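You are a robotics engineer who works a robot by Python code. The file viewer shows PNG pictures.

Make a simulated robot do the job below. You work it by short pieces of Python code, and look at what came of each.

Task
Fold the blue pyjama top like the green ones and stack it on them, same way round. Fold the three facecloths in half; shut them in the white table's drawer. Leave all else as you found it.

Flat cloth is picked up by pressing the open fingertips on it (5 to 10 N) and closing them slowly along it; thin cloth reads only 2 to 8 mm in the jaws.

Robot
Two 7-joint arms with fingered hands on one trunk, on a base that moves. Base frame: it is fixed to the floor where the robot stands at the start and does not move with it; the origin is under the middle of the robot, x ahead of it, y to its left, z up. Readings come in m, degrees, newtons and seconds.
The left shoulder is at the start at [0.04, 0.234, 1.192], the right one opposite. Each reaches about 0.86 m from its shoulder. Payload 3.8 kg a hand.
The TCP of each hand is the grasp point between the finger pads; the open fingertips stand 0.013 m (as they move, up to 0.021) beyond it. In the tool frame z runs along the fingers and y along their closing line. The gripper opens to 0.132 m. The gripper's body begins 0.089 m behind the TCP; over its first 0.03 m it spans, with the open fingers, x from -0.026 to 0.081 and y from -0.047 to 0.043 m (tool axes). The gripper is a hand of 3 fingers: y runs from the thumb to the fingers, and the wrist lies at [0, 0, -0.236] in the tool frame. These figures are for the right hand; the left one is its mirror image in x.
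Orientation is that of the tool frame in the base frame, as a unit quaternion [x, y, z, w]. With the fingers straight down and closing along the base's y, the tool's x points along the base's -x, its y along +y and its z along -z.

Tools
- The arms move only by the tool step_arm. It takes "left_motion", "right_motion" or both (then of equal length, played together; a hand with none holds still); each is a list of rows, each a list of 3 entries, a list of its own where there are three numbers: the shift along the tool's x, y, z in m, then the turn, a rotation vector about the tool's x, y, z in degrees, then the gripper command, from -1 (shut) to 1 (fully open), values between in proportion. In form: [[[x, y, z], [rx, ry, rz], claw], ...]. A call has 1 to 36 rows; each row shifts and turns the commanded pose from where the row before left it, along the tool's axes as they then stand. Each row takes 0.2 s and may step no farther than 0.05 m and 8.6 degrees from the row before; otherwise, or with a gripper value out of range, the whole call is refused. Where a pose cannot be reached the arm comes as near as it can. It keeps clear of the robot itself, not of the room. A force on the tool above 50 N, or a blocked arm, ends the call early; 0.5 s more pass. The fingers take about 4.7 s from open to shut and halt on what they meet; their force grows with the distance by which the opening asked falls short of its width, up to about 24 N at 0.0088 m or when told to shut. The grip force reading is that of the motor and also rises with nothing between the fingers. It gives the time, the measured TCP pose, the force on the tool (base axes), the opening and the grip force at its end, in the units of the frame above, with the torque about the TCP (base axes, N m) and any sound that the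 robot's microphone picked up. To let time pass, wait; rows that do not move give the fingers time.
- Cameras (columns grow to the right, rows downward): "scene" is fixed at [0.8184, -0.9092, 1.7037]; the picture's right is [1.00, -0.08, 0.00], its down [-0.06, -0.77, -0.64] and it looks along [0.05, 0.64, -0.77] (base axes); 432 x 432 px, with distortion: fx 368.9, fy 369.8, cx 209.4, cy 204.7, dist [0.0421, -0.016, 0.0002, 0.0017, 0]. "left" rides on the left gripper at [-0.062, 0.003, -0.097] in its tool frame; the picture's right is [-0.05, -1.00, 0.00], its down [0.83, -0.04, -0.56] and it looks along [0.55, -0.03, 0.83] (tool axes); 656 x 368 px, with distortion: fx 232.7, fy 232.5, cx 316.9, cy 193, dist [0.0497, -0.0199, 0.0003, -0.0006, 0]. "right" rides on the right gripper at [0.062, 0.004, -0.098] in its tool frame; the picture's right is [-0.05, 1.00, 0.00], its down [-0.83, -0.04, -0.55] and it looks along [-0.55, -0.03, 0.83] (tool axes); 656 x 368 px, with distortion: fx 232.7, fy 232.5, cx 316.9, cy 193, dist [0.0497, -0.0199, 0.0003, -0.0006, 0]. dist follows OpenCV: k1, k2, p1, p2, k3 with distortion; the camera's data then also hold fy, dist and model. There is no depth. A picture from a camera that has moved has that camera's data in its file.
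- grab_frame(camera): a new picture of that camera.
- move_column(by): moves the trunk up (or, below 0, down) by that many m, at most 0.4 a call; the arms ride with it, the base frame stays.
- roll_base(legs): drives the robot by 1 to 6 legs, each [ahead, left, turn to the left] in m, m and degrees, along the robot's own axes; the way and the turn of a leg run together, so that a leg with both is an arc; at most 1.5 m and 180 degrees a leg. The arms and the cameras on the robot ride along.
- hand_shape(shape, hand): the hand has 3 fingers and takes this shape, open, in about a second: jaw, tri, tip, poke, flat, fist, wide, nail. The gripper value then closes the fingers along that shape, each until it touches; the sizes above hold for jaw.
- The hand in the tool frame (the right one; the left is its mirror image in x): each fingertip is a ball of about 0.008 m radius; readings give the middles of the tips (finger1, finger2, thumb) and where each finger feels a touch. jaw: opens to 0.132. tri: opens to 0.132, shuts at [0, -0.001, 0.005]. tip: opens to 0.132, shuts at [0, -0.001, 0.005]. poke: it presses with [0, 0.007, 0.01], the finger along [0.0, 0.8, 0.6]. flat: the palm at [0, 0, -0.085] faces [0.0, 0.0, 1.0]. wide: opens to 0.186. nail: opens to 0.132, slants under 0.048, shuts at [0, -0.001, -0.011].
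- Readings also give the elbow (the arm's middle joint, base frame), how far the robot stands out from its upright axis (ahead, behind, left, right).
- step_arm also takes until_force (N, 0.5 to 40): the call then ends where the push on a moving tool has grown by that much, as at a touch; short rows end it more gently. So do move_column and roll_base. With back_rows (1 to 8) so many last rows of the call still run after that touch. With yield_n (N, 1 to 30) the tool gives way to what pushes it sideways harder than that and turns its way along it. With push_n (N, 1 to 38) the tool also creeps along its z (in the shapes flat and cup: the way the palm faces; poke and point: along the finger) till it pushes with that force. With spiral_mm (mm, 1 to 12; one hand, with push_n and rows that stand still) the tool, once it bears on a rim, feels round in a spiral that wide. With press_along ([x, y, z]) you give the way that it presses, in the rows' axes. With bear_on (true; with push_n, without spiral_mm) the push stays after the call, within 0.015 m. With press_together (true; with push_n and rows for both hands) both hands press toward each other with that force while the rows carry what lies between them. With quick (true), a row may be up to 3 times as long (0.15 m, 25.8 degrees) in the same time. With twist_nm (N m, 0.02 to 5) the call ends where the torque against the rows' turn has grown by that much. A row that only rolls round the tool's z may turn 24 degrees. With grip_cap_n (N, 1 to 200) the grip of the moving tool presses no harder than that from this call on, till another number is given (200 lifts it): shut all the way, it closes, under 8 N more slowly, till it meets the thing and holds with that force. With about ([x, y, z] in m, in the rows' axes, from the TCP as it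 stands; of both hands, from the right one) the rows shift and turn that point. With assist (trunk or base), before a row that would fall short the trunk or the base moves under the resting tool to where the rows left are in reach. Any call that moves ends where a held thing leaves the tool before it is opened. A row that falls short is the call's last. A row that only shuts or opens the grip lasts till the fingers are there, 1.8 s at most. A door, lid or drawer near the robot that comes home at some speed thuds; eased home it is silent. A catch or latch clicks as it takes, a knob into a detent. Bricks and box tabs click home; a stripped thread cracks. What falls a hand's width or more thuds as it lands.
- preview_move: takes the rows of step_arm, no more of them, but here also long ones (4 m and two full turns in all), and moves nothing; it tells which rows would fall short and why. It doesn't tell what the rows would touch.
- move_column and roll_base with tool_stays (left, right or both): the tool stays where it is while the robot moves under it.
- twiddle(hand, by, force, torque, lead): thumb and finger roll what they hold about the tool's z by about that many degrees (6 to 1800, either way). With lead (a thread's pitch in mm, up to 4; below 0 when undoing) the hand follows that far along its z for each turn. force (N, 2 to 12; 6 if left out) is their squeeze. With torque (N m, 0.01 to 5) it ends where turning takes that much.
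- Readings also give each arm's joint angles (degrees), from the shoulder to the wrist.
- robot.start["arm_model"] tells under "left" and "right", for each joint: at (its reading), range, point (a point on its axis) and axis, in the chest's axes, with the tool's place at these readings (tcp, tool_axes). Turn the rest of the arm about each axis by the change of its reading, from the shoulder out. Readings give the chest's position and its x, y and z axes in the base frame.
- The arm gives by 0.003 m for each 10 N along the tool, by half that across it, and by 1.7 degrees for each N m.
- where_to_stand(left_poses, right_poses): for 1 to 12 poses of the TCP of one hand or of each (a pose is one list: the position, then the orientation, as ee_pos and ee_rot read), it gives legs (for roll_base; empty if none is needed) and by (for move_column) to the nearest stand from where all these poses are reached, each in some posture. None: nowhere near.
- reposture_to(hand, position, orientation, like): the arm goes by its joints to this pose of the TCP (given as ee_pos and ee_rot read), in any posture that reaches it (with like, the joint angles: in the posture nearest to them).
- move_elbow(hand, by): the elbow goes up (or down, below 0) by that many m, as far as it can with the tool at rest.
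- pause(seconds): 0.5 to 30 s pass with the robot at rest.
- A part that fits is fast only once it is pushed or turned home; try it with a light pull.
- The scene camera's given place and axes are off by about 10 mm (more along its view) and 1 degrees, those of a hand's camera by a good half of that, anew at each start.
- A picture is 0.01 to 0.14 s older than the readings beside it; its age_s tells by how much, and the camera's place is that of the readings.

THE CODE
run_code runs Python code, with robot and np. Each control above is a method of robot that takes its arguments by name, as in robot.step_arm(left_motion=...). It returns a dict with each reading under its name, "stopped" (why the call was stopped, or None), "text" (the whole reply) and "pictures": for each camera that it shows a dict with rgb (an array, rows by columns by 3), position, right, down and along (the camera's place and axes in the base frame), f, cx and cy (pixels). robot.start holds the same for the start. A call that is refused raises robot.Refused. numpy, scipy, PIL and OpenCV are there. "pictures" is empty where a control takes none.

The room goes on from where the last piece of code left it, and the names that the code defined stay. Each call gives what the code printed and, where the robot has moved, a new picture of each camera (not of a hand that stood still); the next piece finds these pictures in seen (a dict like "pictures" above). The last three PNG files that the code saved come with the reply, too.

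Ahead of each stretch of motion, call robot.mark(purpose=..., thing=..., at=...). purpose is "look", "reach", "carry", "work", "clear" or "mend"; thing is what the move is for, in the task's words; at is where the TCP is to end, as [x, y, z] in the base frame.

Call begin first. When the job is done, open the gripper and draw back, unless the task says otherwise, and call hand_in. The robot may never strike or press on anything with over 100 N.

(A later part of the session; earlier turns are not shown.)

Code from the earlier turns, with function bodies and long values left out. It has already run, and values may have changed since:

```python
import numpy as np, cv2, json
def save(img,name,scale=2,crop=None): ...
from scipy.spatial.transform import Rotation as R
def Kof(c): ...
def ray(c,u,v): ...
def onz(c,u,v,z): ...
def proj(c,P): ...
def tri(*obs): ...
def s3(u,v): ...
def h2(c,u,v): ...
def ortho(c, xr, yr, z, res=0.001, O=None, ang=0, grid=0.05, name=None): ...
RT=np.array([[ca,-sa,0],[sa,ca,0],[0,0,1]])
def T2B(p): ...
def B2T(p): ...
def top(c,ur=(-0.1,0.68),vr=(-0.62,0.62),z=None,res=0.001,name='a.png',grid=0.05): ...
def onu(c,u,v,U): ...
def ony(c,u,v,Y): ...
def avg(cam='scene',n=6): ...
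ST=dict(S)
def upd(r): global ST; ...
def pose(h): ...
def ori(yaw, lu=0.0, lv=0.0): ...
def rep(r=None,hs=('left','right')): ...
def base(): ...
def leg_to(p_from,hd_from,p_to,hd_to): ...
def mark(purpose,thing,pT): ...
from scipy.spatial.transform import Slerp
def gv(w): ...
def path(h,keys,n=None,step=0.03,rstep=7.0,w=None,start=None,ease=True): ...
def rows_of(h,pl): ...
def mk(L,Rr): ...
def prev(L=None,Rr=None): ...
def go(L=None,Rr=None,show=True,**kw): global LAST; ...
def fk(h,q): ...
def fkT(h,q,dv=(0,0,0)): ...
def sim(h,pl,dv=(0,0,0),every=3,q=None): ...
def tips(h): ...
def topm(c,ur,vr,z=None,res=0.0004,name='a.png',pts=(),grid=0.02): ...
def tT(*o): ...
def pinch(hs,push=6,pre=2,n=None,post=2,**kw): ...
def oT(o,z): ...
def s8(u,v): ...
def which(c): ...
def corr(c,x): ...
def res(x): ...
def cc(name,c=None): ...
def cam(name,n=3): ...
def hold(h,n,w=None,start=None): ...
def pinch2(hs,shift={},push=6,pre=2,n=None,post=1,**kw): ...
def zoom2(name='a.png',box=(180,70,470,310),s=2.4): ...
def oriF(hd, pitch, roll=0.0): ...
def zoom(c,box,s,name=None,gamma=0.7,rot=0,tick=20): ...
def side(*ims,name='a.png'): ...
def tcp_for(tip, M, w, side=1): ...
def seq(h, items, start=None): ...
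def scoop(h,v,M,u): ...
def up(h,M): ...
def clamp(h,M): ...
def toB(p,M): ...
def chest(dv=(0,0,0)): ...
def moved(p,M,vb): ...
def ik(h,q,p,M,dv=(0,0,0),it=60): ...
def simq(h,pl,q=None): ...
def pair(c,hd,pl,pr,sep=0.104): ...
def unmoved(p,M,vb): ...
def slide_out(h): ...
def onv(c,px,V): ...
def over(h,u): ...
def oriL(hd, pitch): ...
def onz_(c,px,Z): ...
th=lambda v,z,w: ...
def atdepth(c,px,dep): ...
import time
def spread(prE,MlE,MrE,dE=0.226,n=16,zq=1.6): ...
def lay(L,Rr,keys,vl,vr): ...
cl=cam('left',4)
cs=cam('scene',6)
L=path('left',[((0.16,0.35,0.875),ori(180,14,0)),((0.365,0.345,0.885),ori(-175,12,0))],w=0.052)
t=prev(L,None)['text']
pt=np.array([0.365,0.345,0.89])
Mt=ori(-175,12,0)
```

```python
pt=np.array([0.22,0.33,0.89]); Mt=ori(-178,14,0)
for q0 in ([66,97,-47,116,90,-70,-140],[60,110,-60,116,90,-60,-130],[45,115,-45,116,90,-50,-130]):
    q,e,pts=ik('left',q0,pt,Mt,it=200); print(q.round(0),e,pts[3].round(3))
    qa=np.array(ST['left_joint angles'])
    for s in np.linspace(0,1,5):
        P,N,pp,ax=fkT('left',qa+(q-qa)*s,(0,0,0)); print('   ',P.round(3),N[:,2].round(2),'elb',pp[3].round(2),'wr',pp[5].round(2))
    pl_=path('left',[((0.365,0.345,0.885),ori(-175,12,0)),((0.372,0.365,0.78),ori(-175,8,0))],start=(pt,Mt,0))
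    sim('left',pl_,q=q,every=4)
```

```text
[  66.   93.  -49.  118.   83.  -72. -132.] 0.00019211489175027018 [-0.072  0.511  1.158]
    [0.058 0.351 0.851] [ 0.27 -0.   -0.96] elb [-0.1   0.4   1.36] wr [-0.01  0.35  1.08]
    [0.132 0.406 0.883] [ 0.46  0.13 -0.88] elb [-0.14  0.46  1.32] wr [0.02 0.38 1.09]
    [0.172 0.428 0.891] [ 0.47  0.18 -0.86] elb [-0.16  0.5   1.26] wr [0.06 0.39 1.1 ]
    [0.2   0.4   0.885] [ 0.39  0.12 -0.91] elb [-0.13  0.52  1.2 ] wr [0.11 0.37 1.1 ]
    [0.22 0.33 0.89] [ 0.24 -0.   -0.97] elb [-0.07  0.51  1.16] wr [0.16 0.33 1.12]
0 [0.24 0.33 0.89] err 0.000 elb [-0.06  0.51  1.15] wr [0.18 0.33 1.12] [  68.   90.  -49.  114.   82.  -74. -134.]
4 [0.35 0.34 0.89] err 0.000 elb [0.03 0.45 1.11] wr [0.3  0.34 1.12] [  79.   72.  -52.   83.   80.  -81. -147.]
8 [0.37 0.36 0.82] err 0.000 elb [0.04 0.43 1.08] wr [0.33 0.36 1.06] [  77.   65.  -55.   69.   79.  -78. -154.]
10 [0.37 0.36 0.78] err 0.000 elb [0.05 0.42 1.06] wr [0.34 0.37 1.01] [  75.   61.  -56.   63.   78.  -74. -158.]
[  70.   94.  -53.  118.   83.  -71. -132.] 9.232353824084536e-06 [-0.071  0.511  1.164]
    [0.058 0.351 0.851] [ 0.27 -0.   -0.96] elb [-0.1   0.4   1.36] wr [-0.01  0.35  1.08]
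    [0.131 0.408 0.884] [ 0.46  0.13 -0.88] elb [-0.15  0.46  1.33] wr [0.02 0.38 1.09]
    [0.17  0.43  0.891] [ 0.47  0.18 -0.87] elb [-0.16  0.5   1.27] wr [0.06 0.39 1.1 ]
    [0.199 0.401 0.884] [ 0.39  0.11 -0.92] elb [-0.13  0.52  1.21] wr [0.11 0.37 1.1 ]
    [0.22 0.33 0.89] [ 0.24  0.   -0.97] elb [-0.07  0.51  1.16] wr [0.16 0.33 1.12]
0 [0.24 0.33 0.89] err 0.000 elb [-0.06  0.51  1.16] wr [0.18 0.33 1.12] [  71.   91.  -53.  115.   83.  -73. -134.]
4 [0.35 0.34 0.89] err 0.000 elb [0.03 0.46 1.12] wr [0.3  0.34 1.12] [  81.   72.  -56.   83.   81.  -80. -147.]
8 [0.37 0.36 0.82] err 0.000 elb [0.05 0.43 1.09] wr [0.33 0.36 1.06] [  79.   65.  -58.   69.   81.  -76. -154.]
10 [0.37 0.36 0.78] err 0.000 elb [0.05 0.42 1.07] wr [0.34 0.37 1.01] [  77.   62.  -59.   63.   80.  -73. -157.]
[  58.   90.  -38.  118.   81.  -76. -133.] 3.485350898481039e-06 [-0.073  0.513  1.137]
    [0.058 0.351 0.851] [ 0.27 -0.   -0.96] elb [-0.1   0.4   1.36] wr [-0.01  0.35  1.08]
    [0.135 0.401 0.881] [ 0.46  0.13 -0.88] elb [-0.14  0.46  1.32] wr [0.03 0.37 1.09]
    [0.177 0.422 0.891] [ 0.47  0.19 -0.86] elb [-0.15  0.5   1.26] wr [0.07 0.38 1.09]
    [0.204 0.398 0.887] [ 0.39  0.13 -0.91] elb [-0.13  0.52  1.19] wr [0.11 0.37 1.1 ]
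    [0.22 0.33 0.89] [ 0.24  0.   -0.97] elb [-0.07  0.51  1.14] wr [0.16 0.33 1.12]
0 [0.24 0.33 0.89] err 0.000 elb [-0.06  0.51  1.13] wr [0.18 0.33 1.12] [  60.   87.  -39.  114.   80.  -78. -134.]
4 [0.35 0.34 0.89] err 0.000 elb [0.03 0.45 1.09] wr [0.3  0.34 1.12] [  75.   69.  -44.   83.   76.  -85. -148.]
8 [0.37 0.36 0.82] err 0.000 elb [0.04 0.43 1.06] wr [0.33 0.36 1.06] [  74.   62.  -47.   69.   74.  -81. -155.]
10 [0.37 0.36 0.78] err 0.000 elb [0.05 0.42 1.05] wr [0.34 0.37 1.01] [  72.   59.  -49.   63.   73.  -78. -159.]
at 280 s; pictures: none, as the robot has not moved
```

```python
print(RT)
mark('reach','orange facecloth corner',(0.365,0.345,0.885))
r=upd(robot.reposture_to(hand='left',position=[float(x) for x in T2B(pt)],orientation=[float(x) for x in R.from_matrix(RT@Mt).as_quat()],like=[66,93,-49,118,83,-72,-132]))
rep(r,['left'])
c1=cam('left',2)
p,M=pose('left')
if np.linalg.norm(p-pt)<0.01:
    L=path('left',[((0.36,0.35,0.87),ori(-175,12,0))],w=0.052)
    t=prev(L,None)['text']; print(t[:100])
    if 'every row' in t:
        r=go(L,None)
        time.sleep(0.5)
        c2=cam('left',4)
        side(zoom(c1,(400,0,656,200),3,None,0.7),zoom(c2,(220,0,476,200),3,None,0.7))
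        top(c2,(0.28,0.52),(0.28,0.52),z=0.77,res=0.0004,name='b.png')
```

```text
[[ 0.9354 -0.3535  0.    ]
 [ 0.3535  0.9354  0.    ]
 [ 0.      0.      1.    ]]
stopped: None t 282.4 
left p [0.2196 0.3298 0.8885] z [ 0.24  0.   -0.97] yawY -178 w 0.0429 gf 0.1 F [-0.1  0.3 -0.1] elb [-0.071  0.511  1.154] q [65.1, 92.2, -47.7, 118.0, 82.0, -73.2, -132.2]
preview: every row is in reach
left fingertips at the last pose, as now bent (base frame): [[0.784, 0.238, 0.86], [0.795, 0.217, 0.861], [0.843, 0.253, 0.875]]
every row is in reach
left fingertips at the last pose, as now bent (base frame): [[0.784, 0.238, 0.
stopped: None t 284.2 
left p [0.3604 0.3498 0.8723] z [ 0.21 -0.   -0.98] yawY -175 w 0.0508 gf 0.0 F [-0.3  0.   0.1] elb [0.029 0.45  1.098] q [76.9, 69.6, -50.6, 79.1, 78.6, -80.5, -149.8]
["left joints allow a turn about the tool's z of: [20.0, -350.0]"]
at 284 s; pictures: scene, left, a.png, b.png
```

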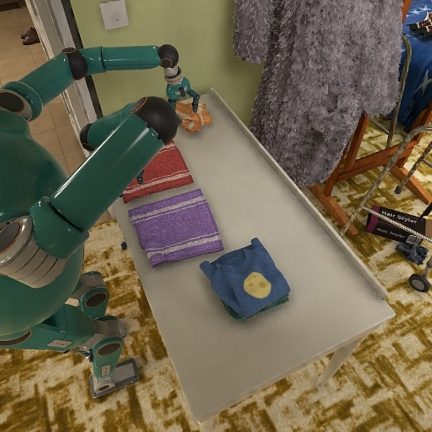

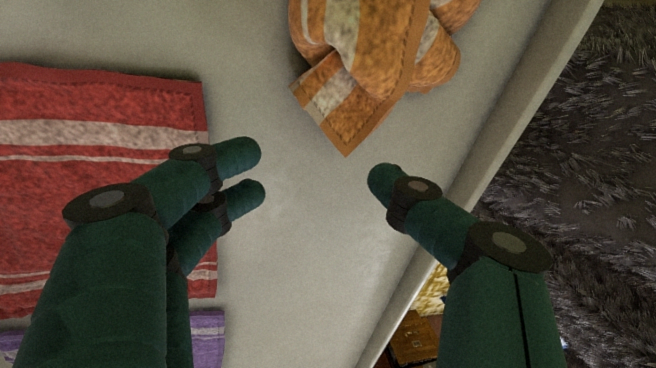

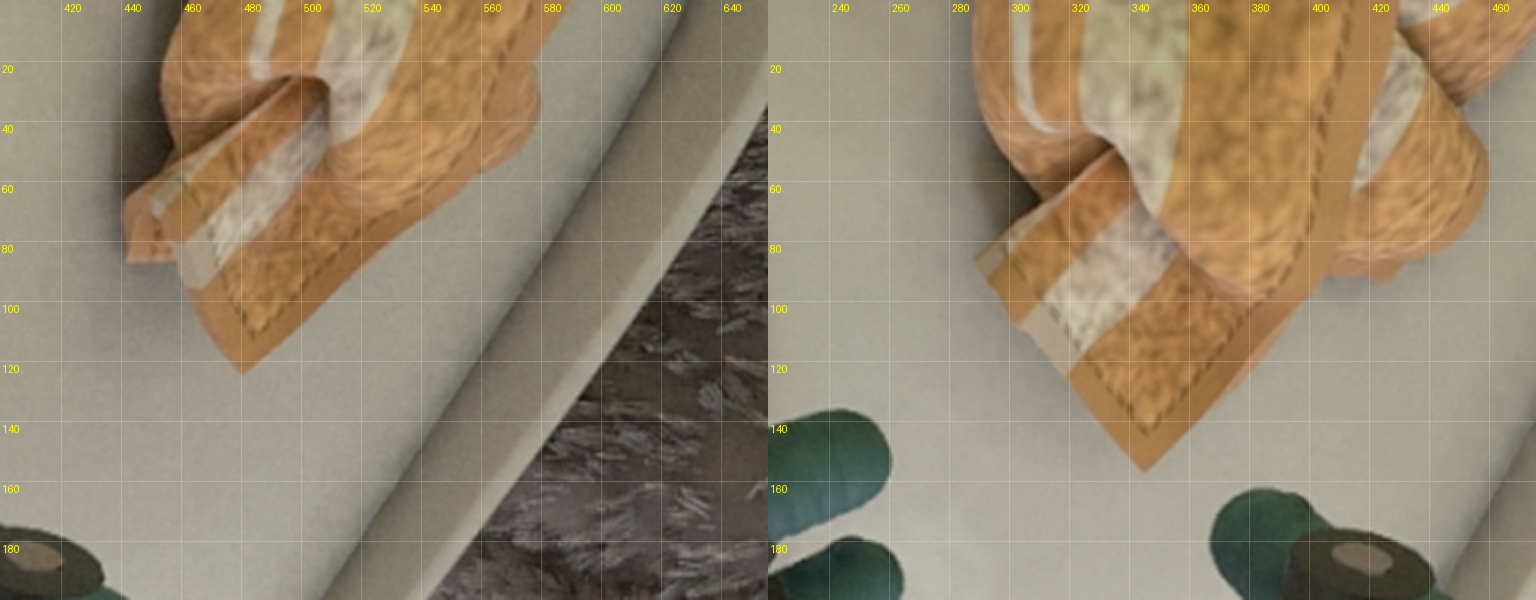

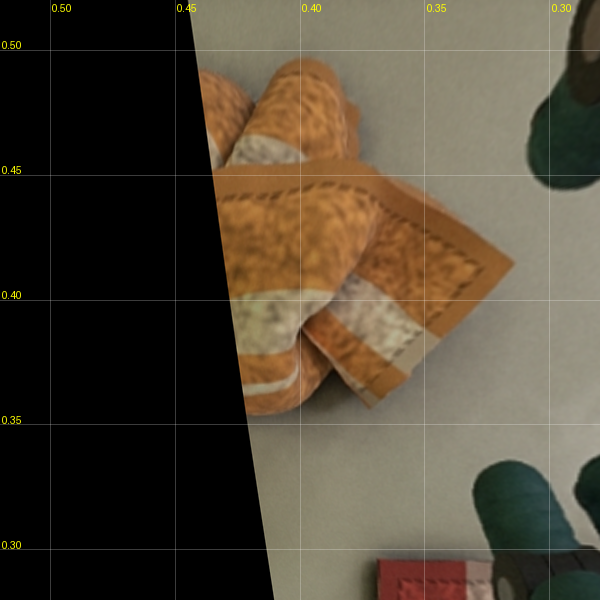

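```python
for nm,a,b in [('corner',(480,124),(345,157)),('stripe1',(462,95),(320,125)),('stripe2',(457,80),(304,109)),('thin',(449,70),(290,86)),('inner',(485,112),(346,144)),('valley',(509,50),(350,73)),('valley2',(521,72),(381,99)),('ridge',(497,25),(335,49))]:
    print(nm,tT((c1,*a),(c2,*b)))
cs=cam('scene',5)
zoom(cs,(160,85,225,145),14,'a.png',0.8,tick=10)
```

```text
corner (array([0.4021, 0.3289, 0.7996]), [0.0001, 0.0001])
stripe1 (array([0.3805, 0.3511, 0.7878]), [0.0011, 0.0011])
stripe2 (array([0.3661, 0.3633, 0.7909]), [0.0013, 0.0013])
thin (array([0.3562, 0.3735, 0.7874]), [0.0021, 0.0021])
inner (array([0.4003, 0.3404, 0.8003]), [0.0, 0.0])
valley (array([0.3918, 0.389 , 0.803 ]), [0.0005, 0.0005])
valley2 (array([0.4209, 0.3741, 0.798 ]), [0.0005, 0.0005])
ridge (array([0.3823, 0.4022, 0.7921]), [0.0017, 0.0017])
at 284 s; pictures: a.png
```

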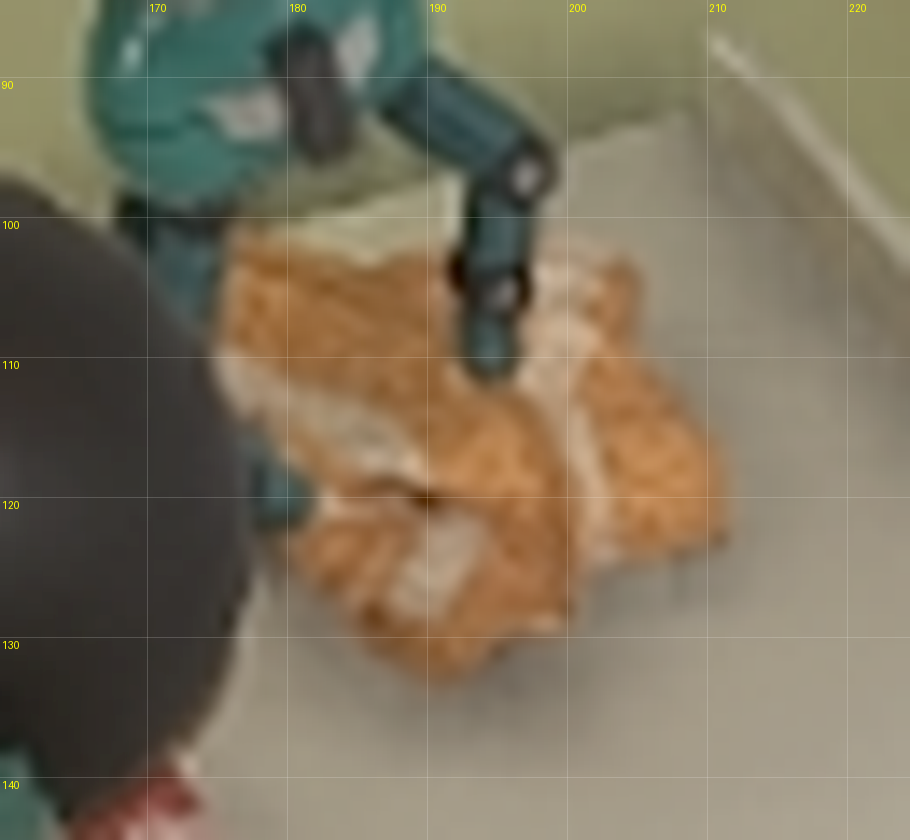

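```python
Mg=oriF(65,35)
hd=np.array([np.cos(np.radians(65)),np.sin(np.radians(65)),0])
pg=np.array([0.402,0.355,0.801]); pp_=pg-0.05*hd+[0,0,0.002]
p,M=pose('left')
Mm=Slerp([0,1],R.from_matrix([M,Mg]))(0.6).as_matrix()
L=path('left',[((0.362,0.305,0.845),Mm),(pp_,Mg)],w=0.038)
t=prev(L,None)['text']; print(t[:300]); sim('left',L,every=4)
print(B2T(T2B(pp_)),[ (pp_+Mg@np.array(x)).round(3) for x in ([0.012,0.027,0.005],[0,-0.027,0.004])])
if 'every row' in t:
    mark('reach','orange facecloth corner',pg)
    r=go(L,None,until_force=None) if False else go(L,None)
    time.sleep(0.5)
    c3=cam('left',4)
    zoom(c3,(180,60,480,300),4,'a.png',0.7)
    print(tips('left'))
```

```text
preview: every row is in reach
left fingertips at the last pose, as now bent (base frame): [[0.835, 0.195, 0.772], [0.859, 0.193, 0.772], [0.85, 0.233, 0.829]]
every row is in reach
left fingertips at the last pose, as now bent (base frame): [[0.835, 0.195, 0.772], [0.859, 0.193, 0.772], [0.85, 0.233, 0.829]]
0 [0.36 0.35 0.87] err 0.000 elb [0.03 0.45 1.1 ] wr [0.31 0.34 1.1 ] [  77.   70.  -51.   82.   76.  -80. -145.]
4 [0.36 0.31 0.86] err 0.000 elb [0.04 0.44 1.08] wr [0.27 0.25 1.07] [  77.   66.  -56.   95.   54.  -84. -108.]
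8 [0.36 0.31 0.84] err 0.000 elb [0.07 0.39 1.05] wr [0.27 0.18 1.01] [ 77.  55. -62.  93.  33. -97. -81.]
12 [0.38 0.31 0.8 ] err 0.000 elb [0.09 0.33 1.01] wr [0.3  0.13 0.94] [  77.   42.  -67.   76.   21. -102.  -66.]
[0.3809 0.3097 0.803 ] [array([0.387, 0.294, 0.778]), array([0.389, 0.327, 0.823])]
stopped: None t 287.3 
left p [0.3807 0.3096 0.803 ] z [ 0.34  0.74 -0.57] yawY -115 w 0.0386 gf 0.0 F [-1.5 -1.4 -0.7] elb [0.088 0.333 1.009] q [77.2, 42.0, -66.7, 75.5, 20.8, -102.1, -66.0]
["left joints allow a turn about the tool's z of: [120.0, -280.0]"]
[[0.3645 0.304  0.7769]
 [0.3875 0.2941 0.7772]
 [0.3893 0.3271 0.8241]]
at 287 s; pictures: scene, left, a.png
```

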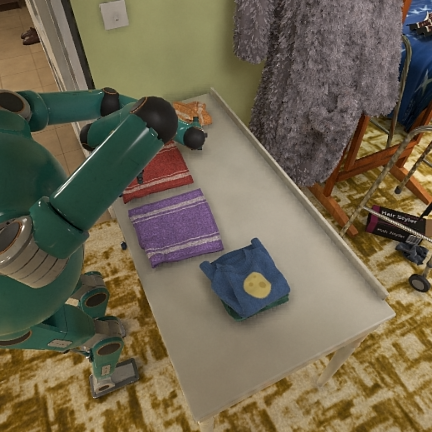

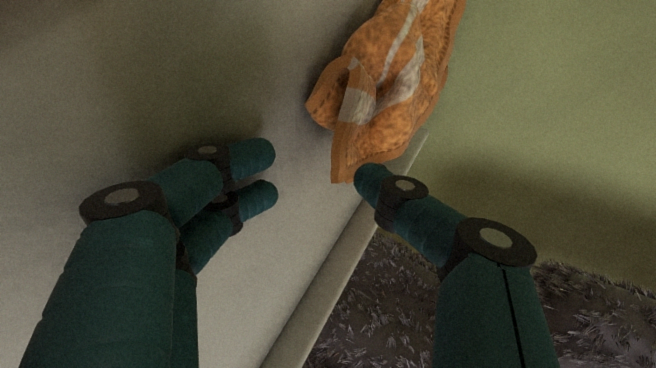

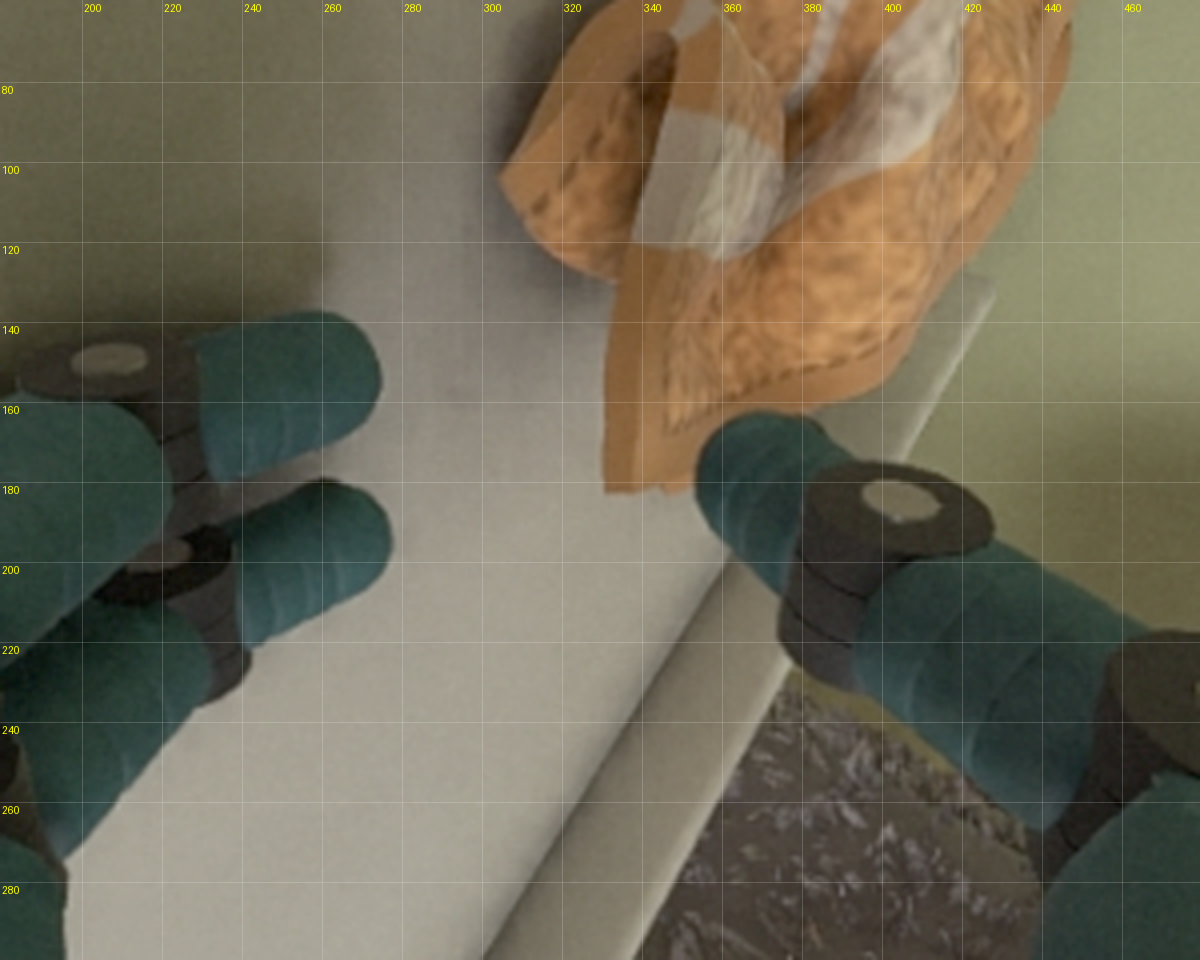

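```python
print(tT((c2,345,157),(c3,337,183)), tT((c1,480,124),(c3,337,183)))
print(tT((c2,346,144),(c3,346,168)))
print(tT((c2,320,125),(c3,346,121)))
print(tT((c2,304,109),(c3,355,87)))
print(tT((c1,441,87),(c3,305,104)))
print(tT((c2,404,93),(c3,400,155)))
```

```text
(array([0.4033, 0.3276, 0.7983]), [0.0007, 0.0007]) (array([0.4049, 0.3282, 0.7976]), [0.0004, 0.0004])
(array([0.4018, 0.3389, 0.7983]), [0.0007, 0.0007])
(array([0.379 , 0.352 , 0.7938]), [0.0001, 0.0001])
(array([0.3655, 0.363 , 0.7947]), [0.0001, 0.0001])
(array([0.3753, 0.3545, 0.7641]), [0.0005, 0.0005])
(array([0.4265, 0.3826, 0.816 ]), [0.0006, 0.0006])
at 287 s; pictures: none, as the robot has not moved
```

```python
pg=np.array([0.404,0.353,0.804])
L=seq('left',[((0.392,0.322,0.804),Mg,0.038,1),((0.400,0.342,0.804),Mg,0.038,2),(pg,Mg,0.038,2),(pg+[0,0,0.001],Mg,0.015,4),(pg+[0,0,0.002],Mg,0.0,3)])
L=L+[(L[-1][0],Mg,-1)]
r=go(L,None)
time.sleep(0.5)
c4=cam('left',4)
zoom(c4,(180,40,480,280),4,'a.png',0.7)
```

```text
stopped: None t 291.6 
left p [0.404  0.3532 0.8047] z [ 0.34  0.74 -0.57] yawY -115 w 0.0081 gf 23.7 F [-1.3 -1.1 -0.6] elb [0.087 0.344 1.017] q [77.5, 44.3, -66.0, 69.7, 21.1, -95.1, -70.0]
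["left joints allow a turn about the tool's z of: [120.0, -290.0]"]
at 292 s; pictures: scene, left, a.png
```

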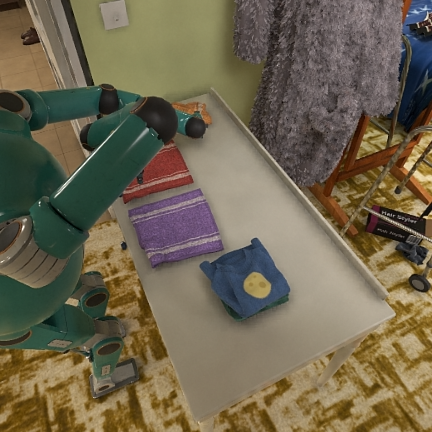

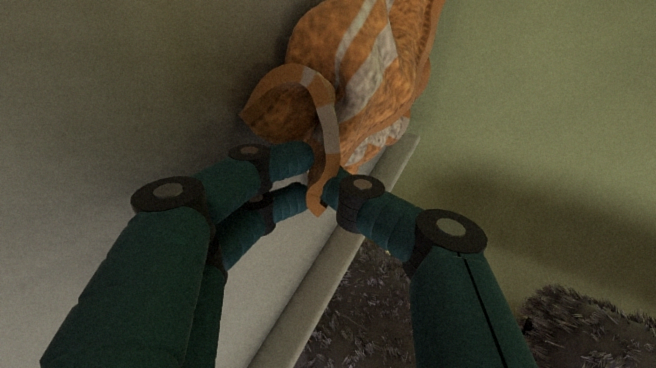

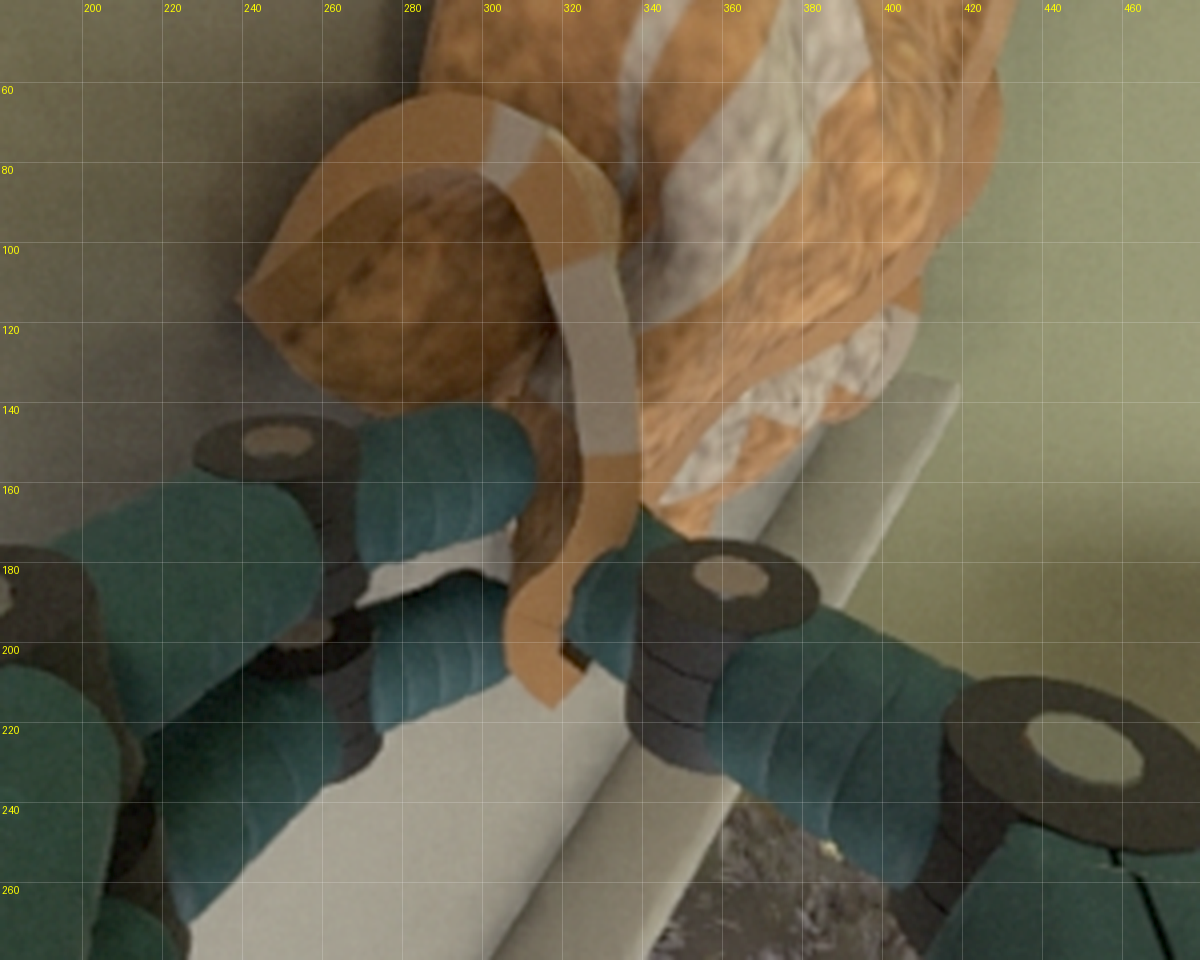

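```python
L=path('left',[((0.41,0.37,0.90),oriF(60,40)),((0.41,0.37,1.02),oriF(50,48)),((0.40,0.34,1.12),oriF(42,52)),((0.37,0.26,1.17),oriF(35,55))],step=0.026)
t=prev(L,None)['text']; print(t[:200]); sim('left',L,every=4)
if 'every row' in t:
    mark('carry','orange facecloth',(0.37,0.26,1.17))
    r=go(L,None)
    time.sleep(2.5)
    cs=cam('scene',5); cl=cam('left',3); cr=cam('right',3)
    zoom(cs,(140,20,260,180),6,'a.png',0.8,tick=20)
    zoom(cr,(0,100,400,368),3,'b.png',0.7)
```

```text
preview: every row is in reach
left fingertips at the last pose, as now bent (base frame): [[0.842, 0.163, 1.163], [0.862, 0.15, 1.163], [0.859, 0.166, 1.173]]
every row is in reach
left fingertips at the last pose, as now bent (base frame): [[0.842, 0.163, 1.163], [0.862, 0.15, 1.163], [0.859, 0.166, 1.173]]
0 [0.4  0.36 0.81] err 0.000 elb [0.09 0.35 1.02] wr [0.32 0.18 0.95] [ 78.  46. -65.  71.  22. -95. -71.]
4 [0.41 0.37 0.9 ] err 0.000 elb [0.08 0.39 1.07] wr [0.32 0.21 1.06] [ 82.  56. -60.  82.  31. -97. -81.]
8 [0.41 0.37 1.  ] err 0.000 elb [0.07 0.41 1.12] wr [0.31 0.24 1.17] [ 89.  63. -53.  86.  43. -99. -95.]
12 [0.4  0.35 1.1 ] err 0.000 elb [0.07 0.41 1.17] wr [0.3  0.25 1.28] [  99.   65.  -49.   83.   52. -104. -108.]
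16 [0.38 0.29 1.16] err 0.000 elb [0.08 0.38 1.2 ] wr [0.27 0.21 1.35] [ 107.   62.  -47.   84.   58. -112. -111.]
18 [0.37 0.26 1.17] err 0.000 elb [0.08 0.38 1.22] wr [0.26 0.18 1.36] [ 111.   62.  -51.   86.   63. -112. -108.]
stopped: None t 295.9 
left p [0.3697 0.2613 1.1707] z [ 0.47  0.33 -0.82] yawY -145 w 0.0081 gf 24.7 F [-1.  -0.1 -0.7] elb [0.07  0.381 1.244] q [117.1, 64.6, -61.6, 85.9, 69.2, -106.6, -105.4]
["left joints allow a turn about the tool's z of: [70.0, -280.0]"]
at 300 s; pictures: scene, left, a.png, b.png
```

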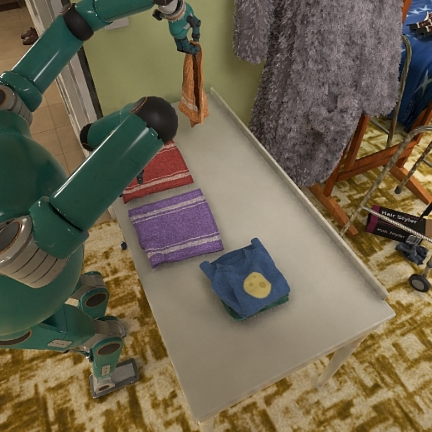

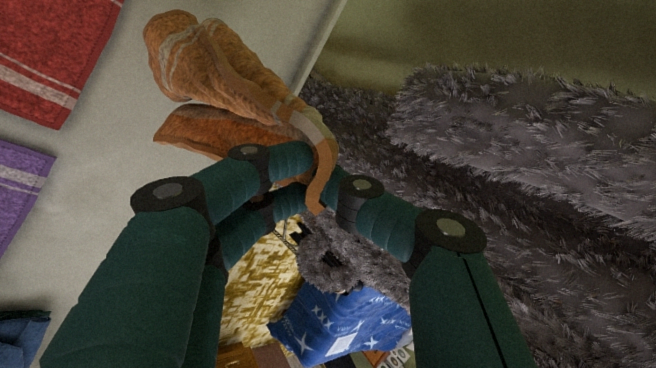

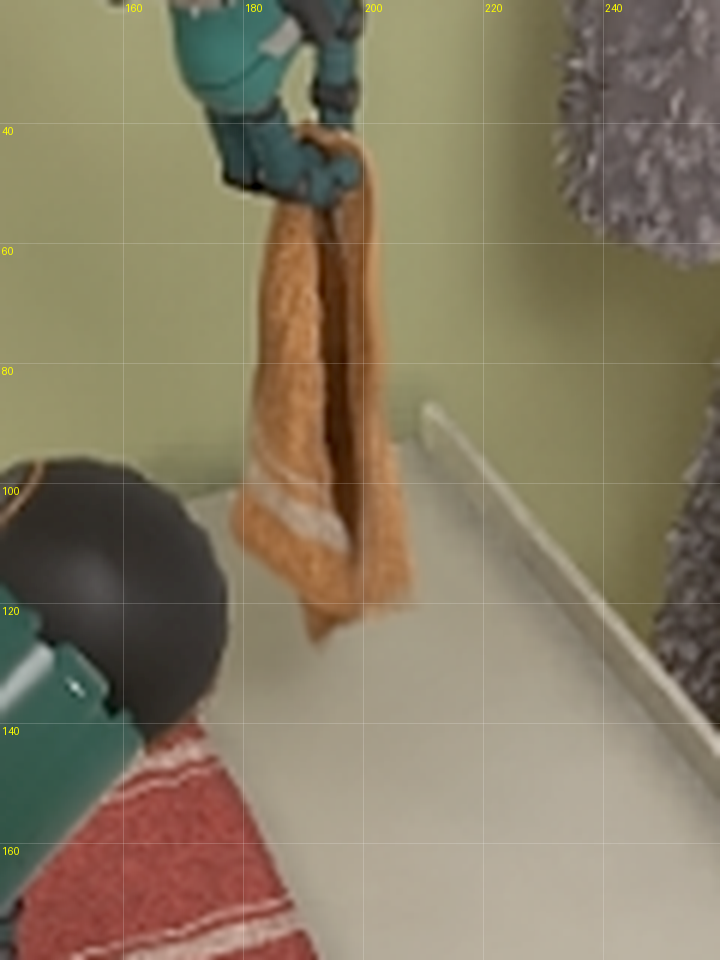

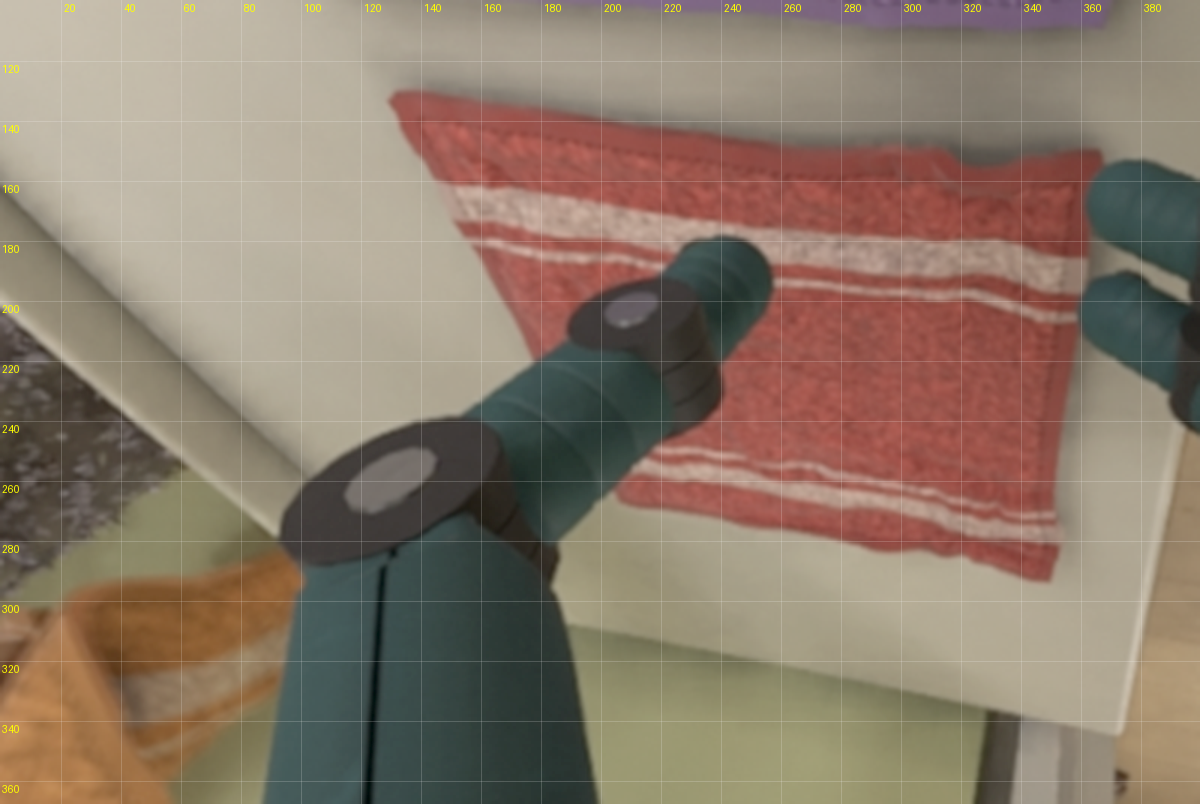

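```python
print(tT((cl,153,140),(cs,199,122)), tT((cr,20,304),(cs,199,122)),tT((cr,20,304),(cl,153,140)))
b,h=base(); print(b,h)
mark('reach','drawer knob',(-0.17,0.25,0.87))
r=upd(robot.roll_base(legs=[leg_to(b,h,(-0.485,0.125),0.0)]))
rep(r,['left','right']); print(base(), ST['stands out'])
time.sleep(2.0)
cs=cam('scene',5); cl=cam('left',3); cr=cam('right',3)
zoom(cs,(0,20,260,330),3.5,'a.png',0.8,tick=20)
```

```text
(array([0.3484, 0.1917, 0.9445]), [0.0005, 0.0005]) (array([0.3649, 0.2336, 0.9112]), [0.0012, 0.0012]) (array([0.3426, 0.2004, 0.9222]), [0.0176, 0.0176])
[-0.2487 -0.0272] 0.40000000000000213
stopped: None t 302.0 
left p [0.137  0.4107 1.1711] z [ 0.47  0.32 -0.82] yawY -145 w 0.0081 gf 24.1 F [-1.3 -0.5 -0.3] elb [-0.161  0.533  1.244] q [117.1, 64.6, -61.5, 85.9, 69.2, -106.6, -105.4]
right p [-0.1741  0.2447  0.8702] z [ 0.24  0.1  -0.97] yawY 177 w 0.0539 gf 0.0 F [-0.4 -0.1  0.1] elb [-0.134 -0.006  1.266] q [135.8, 15.8, -101.4, 115.3, 84.3, -57.8, -48.1]
(array([-0.4823,  0.1258]), -0.09999999999999787) [0.65, 0.28, 0.48, 0.31]
at 305 s; pictures: scene, right, left, a.png
```

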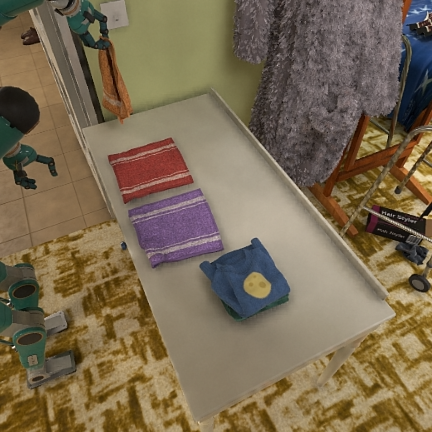

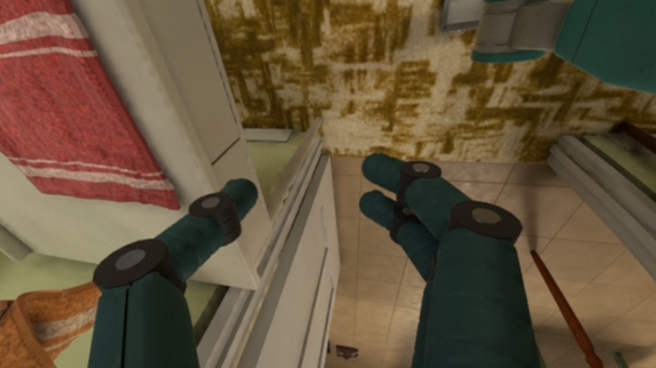

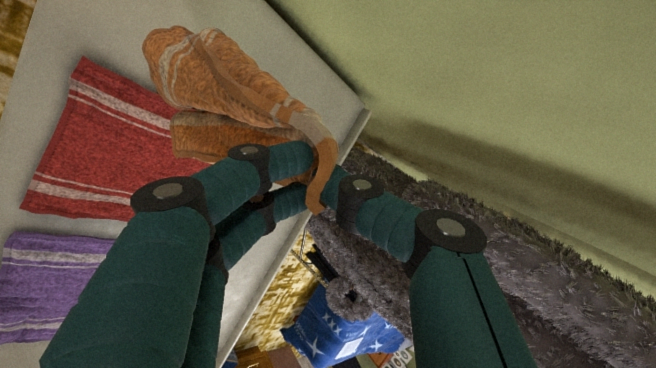

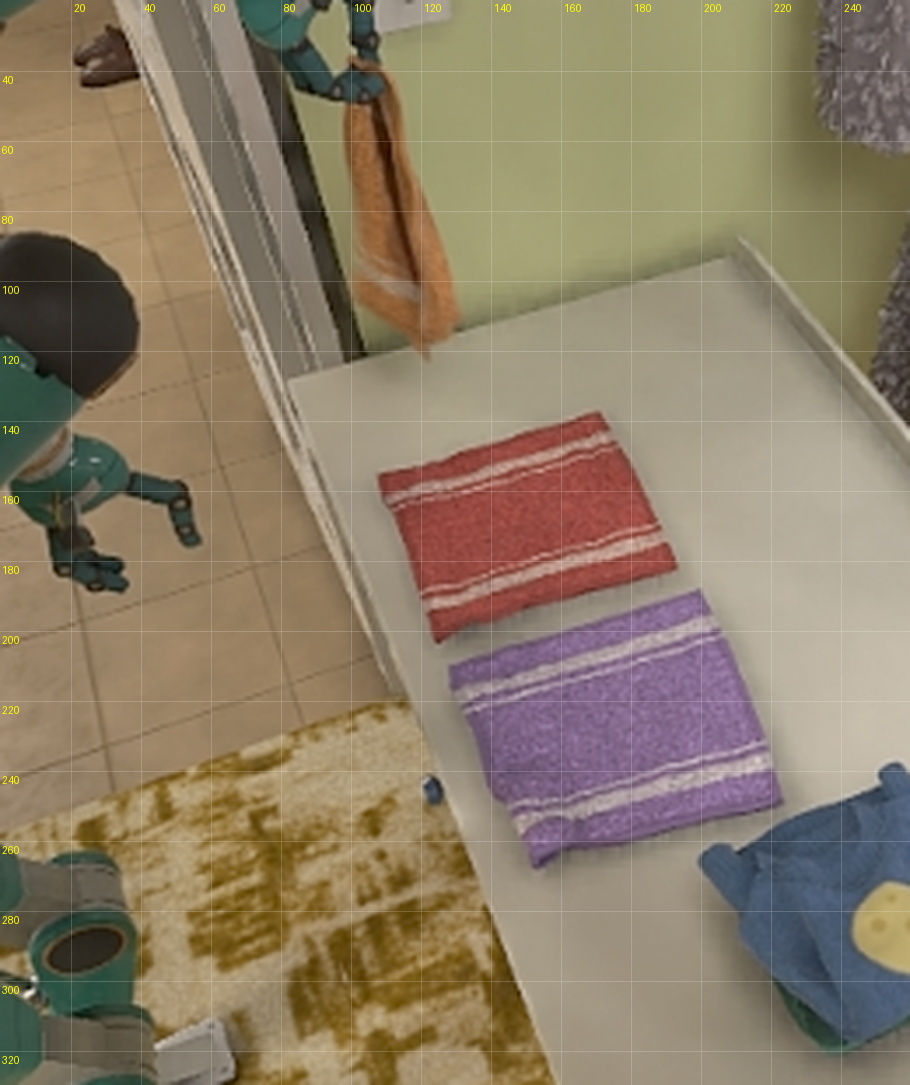

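```python
K=np.array([-0.012,0.012,0.688])
for hd_,pt_ in [(10,10),(20,10),(20,20),(30,15),(30,25),(40,15)]:
    Mk=oriF(hd_,pt_)
    A=path('right',[(K-0.08*Mk[:,2]+[0,0,0.01],Mk),(K,Mk)],n=14)
    B=seq('right',[(K+[-0.30,0,0],Mk,None,15)],start=A[-1])
    t=prev(None,A+B)['text'].split('\n')[0]
    print(hd_,pt_,t[:260])
```

```text
preview: right hand would fall short: row 3, 4, 5, 6, 7, 8, 9, 10, 11, 12, 13, 15, 19, 20, 21, 22, 23, 24, 25, 26, 27, 28, 29 (row 3: the arm would meet the robot's body; short by 0.033 m and 5.0 degrees; the last pose is in reach with the trunk moved by -0.1 m; with assist the robot looks for a place from which the rows are in reach)
right fingertips at the last pose, as now bent (base frame): [[0.311, -0.325, 0.652], [0.3, -0.304, 0.652], [0.315, -0.309, 0.723]]
10 10 right hand would fall short: row 3, 4, 5, 6, 7, 8, 9, 10, 11, 12, 13, 15, 19, 20, 21, 22, 23, 24, 25, 26, 27, 28, 29 (row 3: the arm would meet the robot's body; short by 0.033 m and 5.0 degrees; the last pose is in reach with the trunk moved by -0.1 m; with a
preview: right hand would fall short: row 3, 4, 5, 6, 7, 8, 9, 10, 11, 12, 13, 15, 19, 20, 21, 22, 23, 24, 25, 26, 27, 28, 29 (row 3: the arm would meet the robot's body; short by 0.038 m and 5.0 degrees; another posture of the arm reaches the last pose; with assist the robot looks for a place from which the rows are in reach)
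right fingertips at the last pose, as now bent (base frame): [[0.313, -0.325, 0.652], [0.299, -0.306, 0.651], [0.314, -0.308, 0.723]]
20 10 right hand would fall short: row 3, 4, 5, 6, 7, 8, 9, 10, 11, 12, 13, 15, 19, 20, 21, 22, 23, 24, 25, 26, 27, 28, 29 (row 3: the arm would meet the robot's body; short by 0.038 m and 5.0 degrees; another posture of the arm reaches the last pose; with assist th
preview: right hand would fall short: row 3, 4, 5, 6, 7, 8, 9, 10, 11, 12, 13, 14, 16, 17, 18, 19, 20, 21, 22, 23, 24, 25, 26, 27, 28, 29 (row 3: the arm would meet the robot's body; short by 0.024 m and 3.0 degrees; another posture of the arm reaches the last pose; with assist the robot looks for a place from which the rows are in reach)
right fingertips at the last pose, as now bent (base frame): [[0.308, -0.329, 0.653], [0.293, -0.31, 0.653], [0.318, -0.304, 0.721]]
20 20 right hand would fall short: row 3, 4, 5, 6, 7, 8, 9, 10, 11, 12, 13, 14, 16, 17, 18, 19, 20, 21, 22, 23, 24, 25, 26, 27, 28, 29 (row 3: the arm would meet the robot's body; short by 0.024 m and 3.0 degrees; another posture of the arm reaches the last pose; wi
preview: right hand would fall short: row 3, 4, 5, 6, 7, 8, 9, 10, 11, 12, 13, 14, 15, 16, 17, 18, 19, 20, 21, 22, 23, 24, 25, 26, 27, 28, 29 (row 3: the arm would meet the robot's body; short by 0.033 m and 4.0 degrees; another posture of the arm reaches the last pose; with assist the robot looks for a place from which the rows are in reach)
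right fingertips at the last pose, as now bent (base frame): [[0.313, -0.325, 0.652], [0.295, -0.309, 0.651], [0.315, -0.304, 0.722]]
30 15 right hand would fall short: row 3, 4, 5, 6, 7, 8, 9, 10, 11, 12, 13, 14, 15, 16, 17, 18, 19, 20, 21, 22, 23, 24, 25, 26, 27, 28, 29 (row 3: the arm would meet the robot's body; short by 0.033 m and 4.0 degrees; another posture of the arm reaches the last pose
preview: right hand would fall short: row 4, 5, 6, 7, 8, 9, 20, 21, 22, 23, 24, 25, 26, 27, 28, 29 (row 4: joint 4 at its end (1 is at the shoulder); short by 0.008 m and 1.0 degrees; another posture of the arm reaches the last pose; with assist the robot looks for a place from which the rows are in reach)
right fingertips at the last pose, as now bent (base frame): [[0.309, -0.33, 0.654], [0.291, -0.314, 0.653], [0.318, -0.299, 0.719]]
30 25 right hand would fall short: row 4, 5, 6, 7, 8, 9, 20, 21, 22, 23, 24, 25, 26, 27, 28, 29 (row 4: joint 4 at its end (1 is at the shoulder); short by 0.008 m and 1.0 degrees; another posture of the arm reaches the last pose; with assist the robot looks for a p
preview: right hand would fall short: row 4, 5, 6, 7, 8, 9, 10, 11, 12 (row 4: joint 4 at its end (1 is at the shoulder); short by 0.032 m and 5.0 degrees; another posture of the arm reaches the last pose; with assist the robot looks for a place from which the rows are in reach)
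right fingertips at the last pose, as now bent (base frame): [[0.314, -0.324, 0.652], [0.293, -0.311, 0.651], [0.312, -0.302, 0.721]]
40 15 right hand would fall short: row 4, 5, 6, 7, 8, 9, 10, 11, 12 (row 4: joint 4 at its end (1 is at the shoulder); short by 0.032 m and 5.0 degrees; another posture of the arm reaches the last pose; with assist the robot looks for a place from which the rows are
at 309 s; pictures: scene
```

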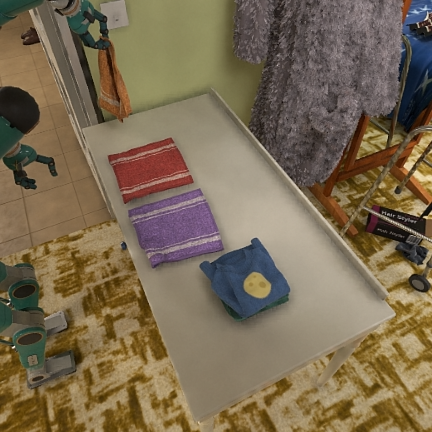

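```python
Mk=oriF(35,15)
pk=K-0.075*Mk[:,2]+[0,0,0.004]
A=path('right',[((-0.115,0.15,0.85),oriF(15,68)),((-0.085,0.04,0.79),oriF(28,45)),((-0.08,-0.02,0.735),oriF(34,25)),(pk,Mk)],w=0.06)
print(len(A),pk)
print(prev(None,A)['text'][:400]); sim('right',A,every=3)
B=seq('right',[(K,Mk,None,2),(K+[-0.30,0,0],Mk,None,15)],start=A[-1])
print(prev(None,A+B)['text'][:300])
```

```text
15 [-0.0713 -0.0296  0.7114]
preview: every row is in reach
right fingertips at the last pose, as now bent (base frame): [[0.553, -0.278, 0.675], [0.534, -0.264, 0.675], [0.553, -0.257, 0.745]]
every row is in reach
right fingertips at the last pose, as now bent (base frame): [[0.553, -0.278, 0.675], [0.534, -0.264, 0.675], [0.553, -0.257, 0.745]]
0 [-0.17  0.24  0.87] err 0.000 elb [-0.13 -0.01  1.27] wr [-0.23  0.21  1.1 ] [ 136.   17. -102.  117.   83.  -58.  -50.]
3 [-0.12  0.17  0.86] err 0.000 elb [-0.12 -0.06  1.28] wr [-0.2   0.15  1.08] [ 135.   26. -111.  125.   71.  -55.  -58.]
6 [-0.1   0.1   0.83] err 0.000 elb [-0.11 -0.13  1.24] wr [-0.22  0.05  1.03] [ 127.   35. -123.  137.   35.  -61.  -50.]
9 [-0.08  0.03  0.78] err 0.000 elb [-0.11 -0.22  1.16] wr [-0.24 -0.06  0.94] [ 111.   46. -138.  139.  -11.  -72.  -48.]
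12 [-0.08 -0.02  0.73] err 0.000 elb [-0.15 -0.28  1.07] wr [-0.26 -0.15  0.82] [  90.   51. -144.  122.  -52.  -78.  -41.]
14 [-0.07 -0.03  0.71] err 0.000 elb [-0.16 -0.28  1.03] wr [-0.26 -0.16  0.77] [  83.   49. -143.  112.  -60.  -83.  -36.]
preview: every row is in reach
right fingertips at the last pose, as now bent (base frame): [[0.313, -0.324, 0.653], [0.294, -0.31, 0.653], [0.313, -0.303, 0.723]]
every row is in reach
right fingertips at the last pose, as now bent (base frame): [[0.313, -0.324, 0.653], [0.294, -0.31, 0.653], [0.313, -0.303, 0.723]]
at 309 s; pictures: scene
```

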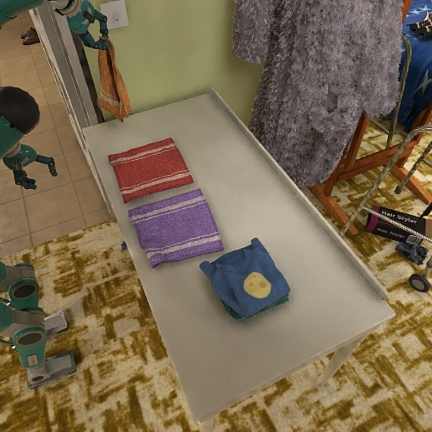

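```python
mark('reach','drawer knob',K)
r=go(None,A)
time.sleep(0.5)
k1=cam('right',5); cs=cam('scene',5)
zoom(k1,(220,60,440,280),5,'a.png',0.6,tick=10)
print(tips('right'))
```

```text
stopped: None t 313.3 
right p [-0.0705 -0.0296  0.7109] z [ 0.79  0.55 -0.26] yawY -146 w 0.0586 gf 0.1 F [-2.6  0.3 -0.8] elb [-0.217 -0.334  1.012] q [69.5, 59.5, -122.0, 112.0, -68.0, -67.0, -43.3]
["right joints allow a turn about the tool's z of: [220.0, -130.0]"]
[[-0.0678 -0.0422  0.6734]
 [-0.081  -0.0228  0.6721]
 [-0.0589 -0.0222  0.7477]]
at 313 s; pictures: scene, right, a.png
```

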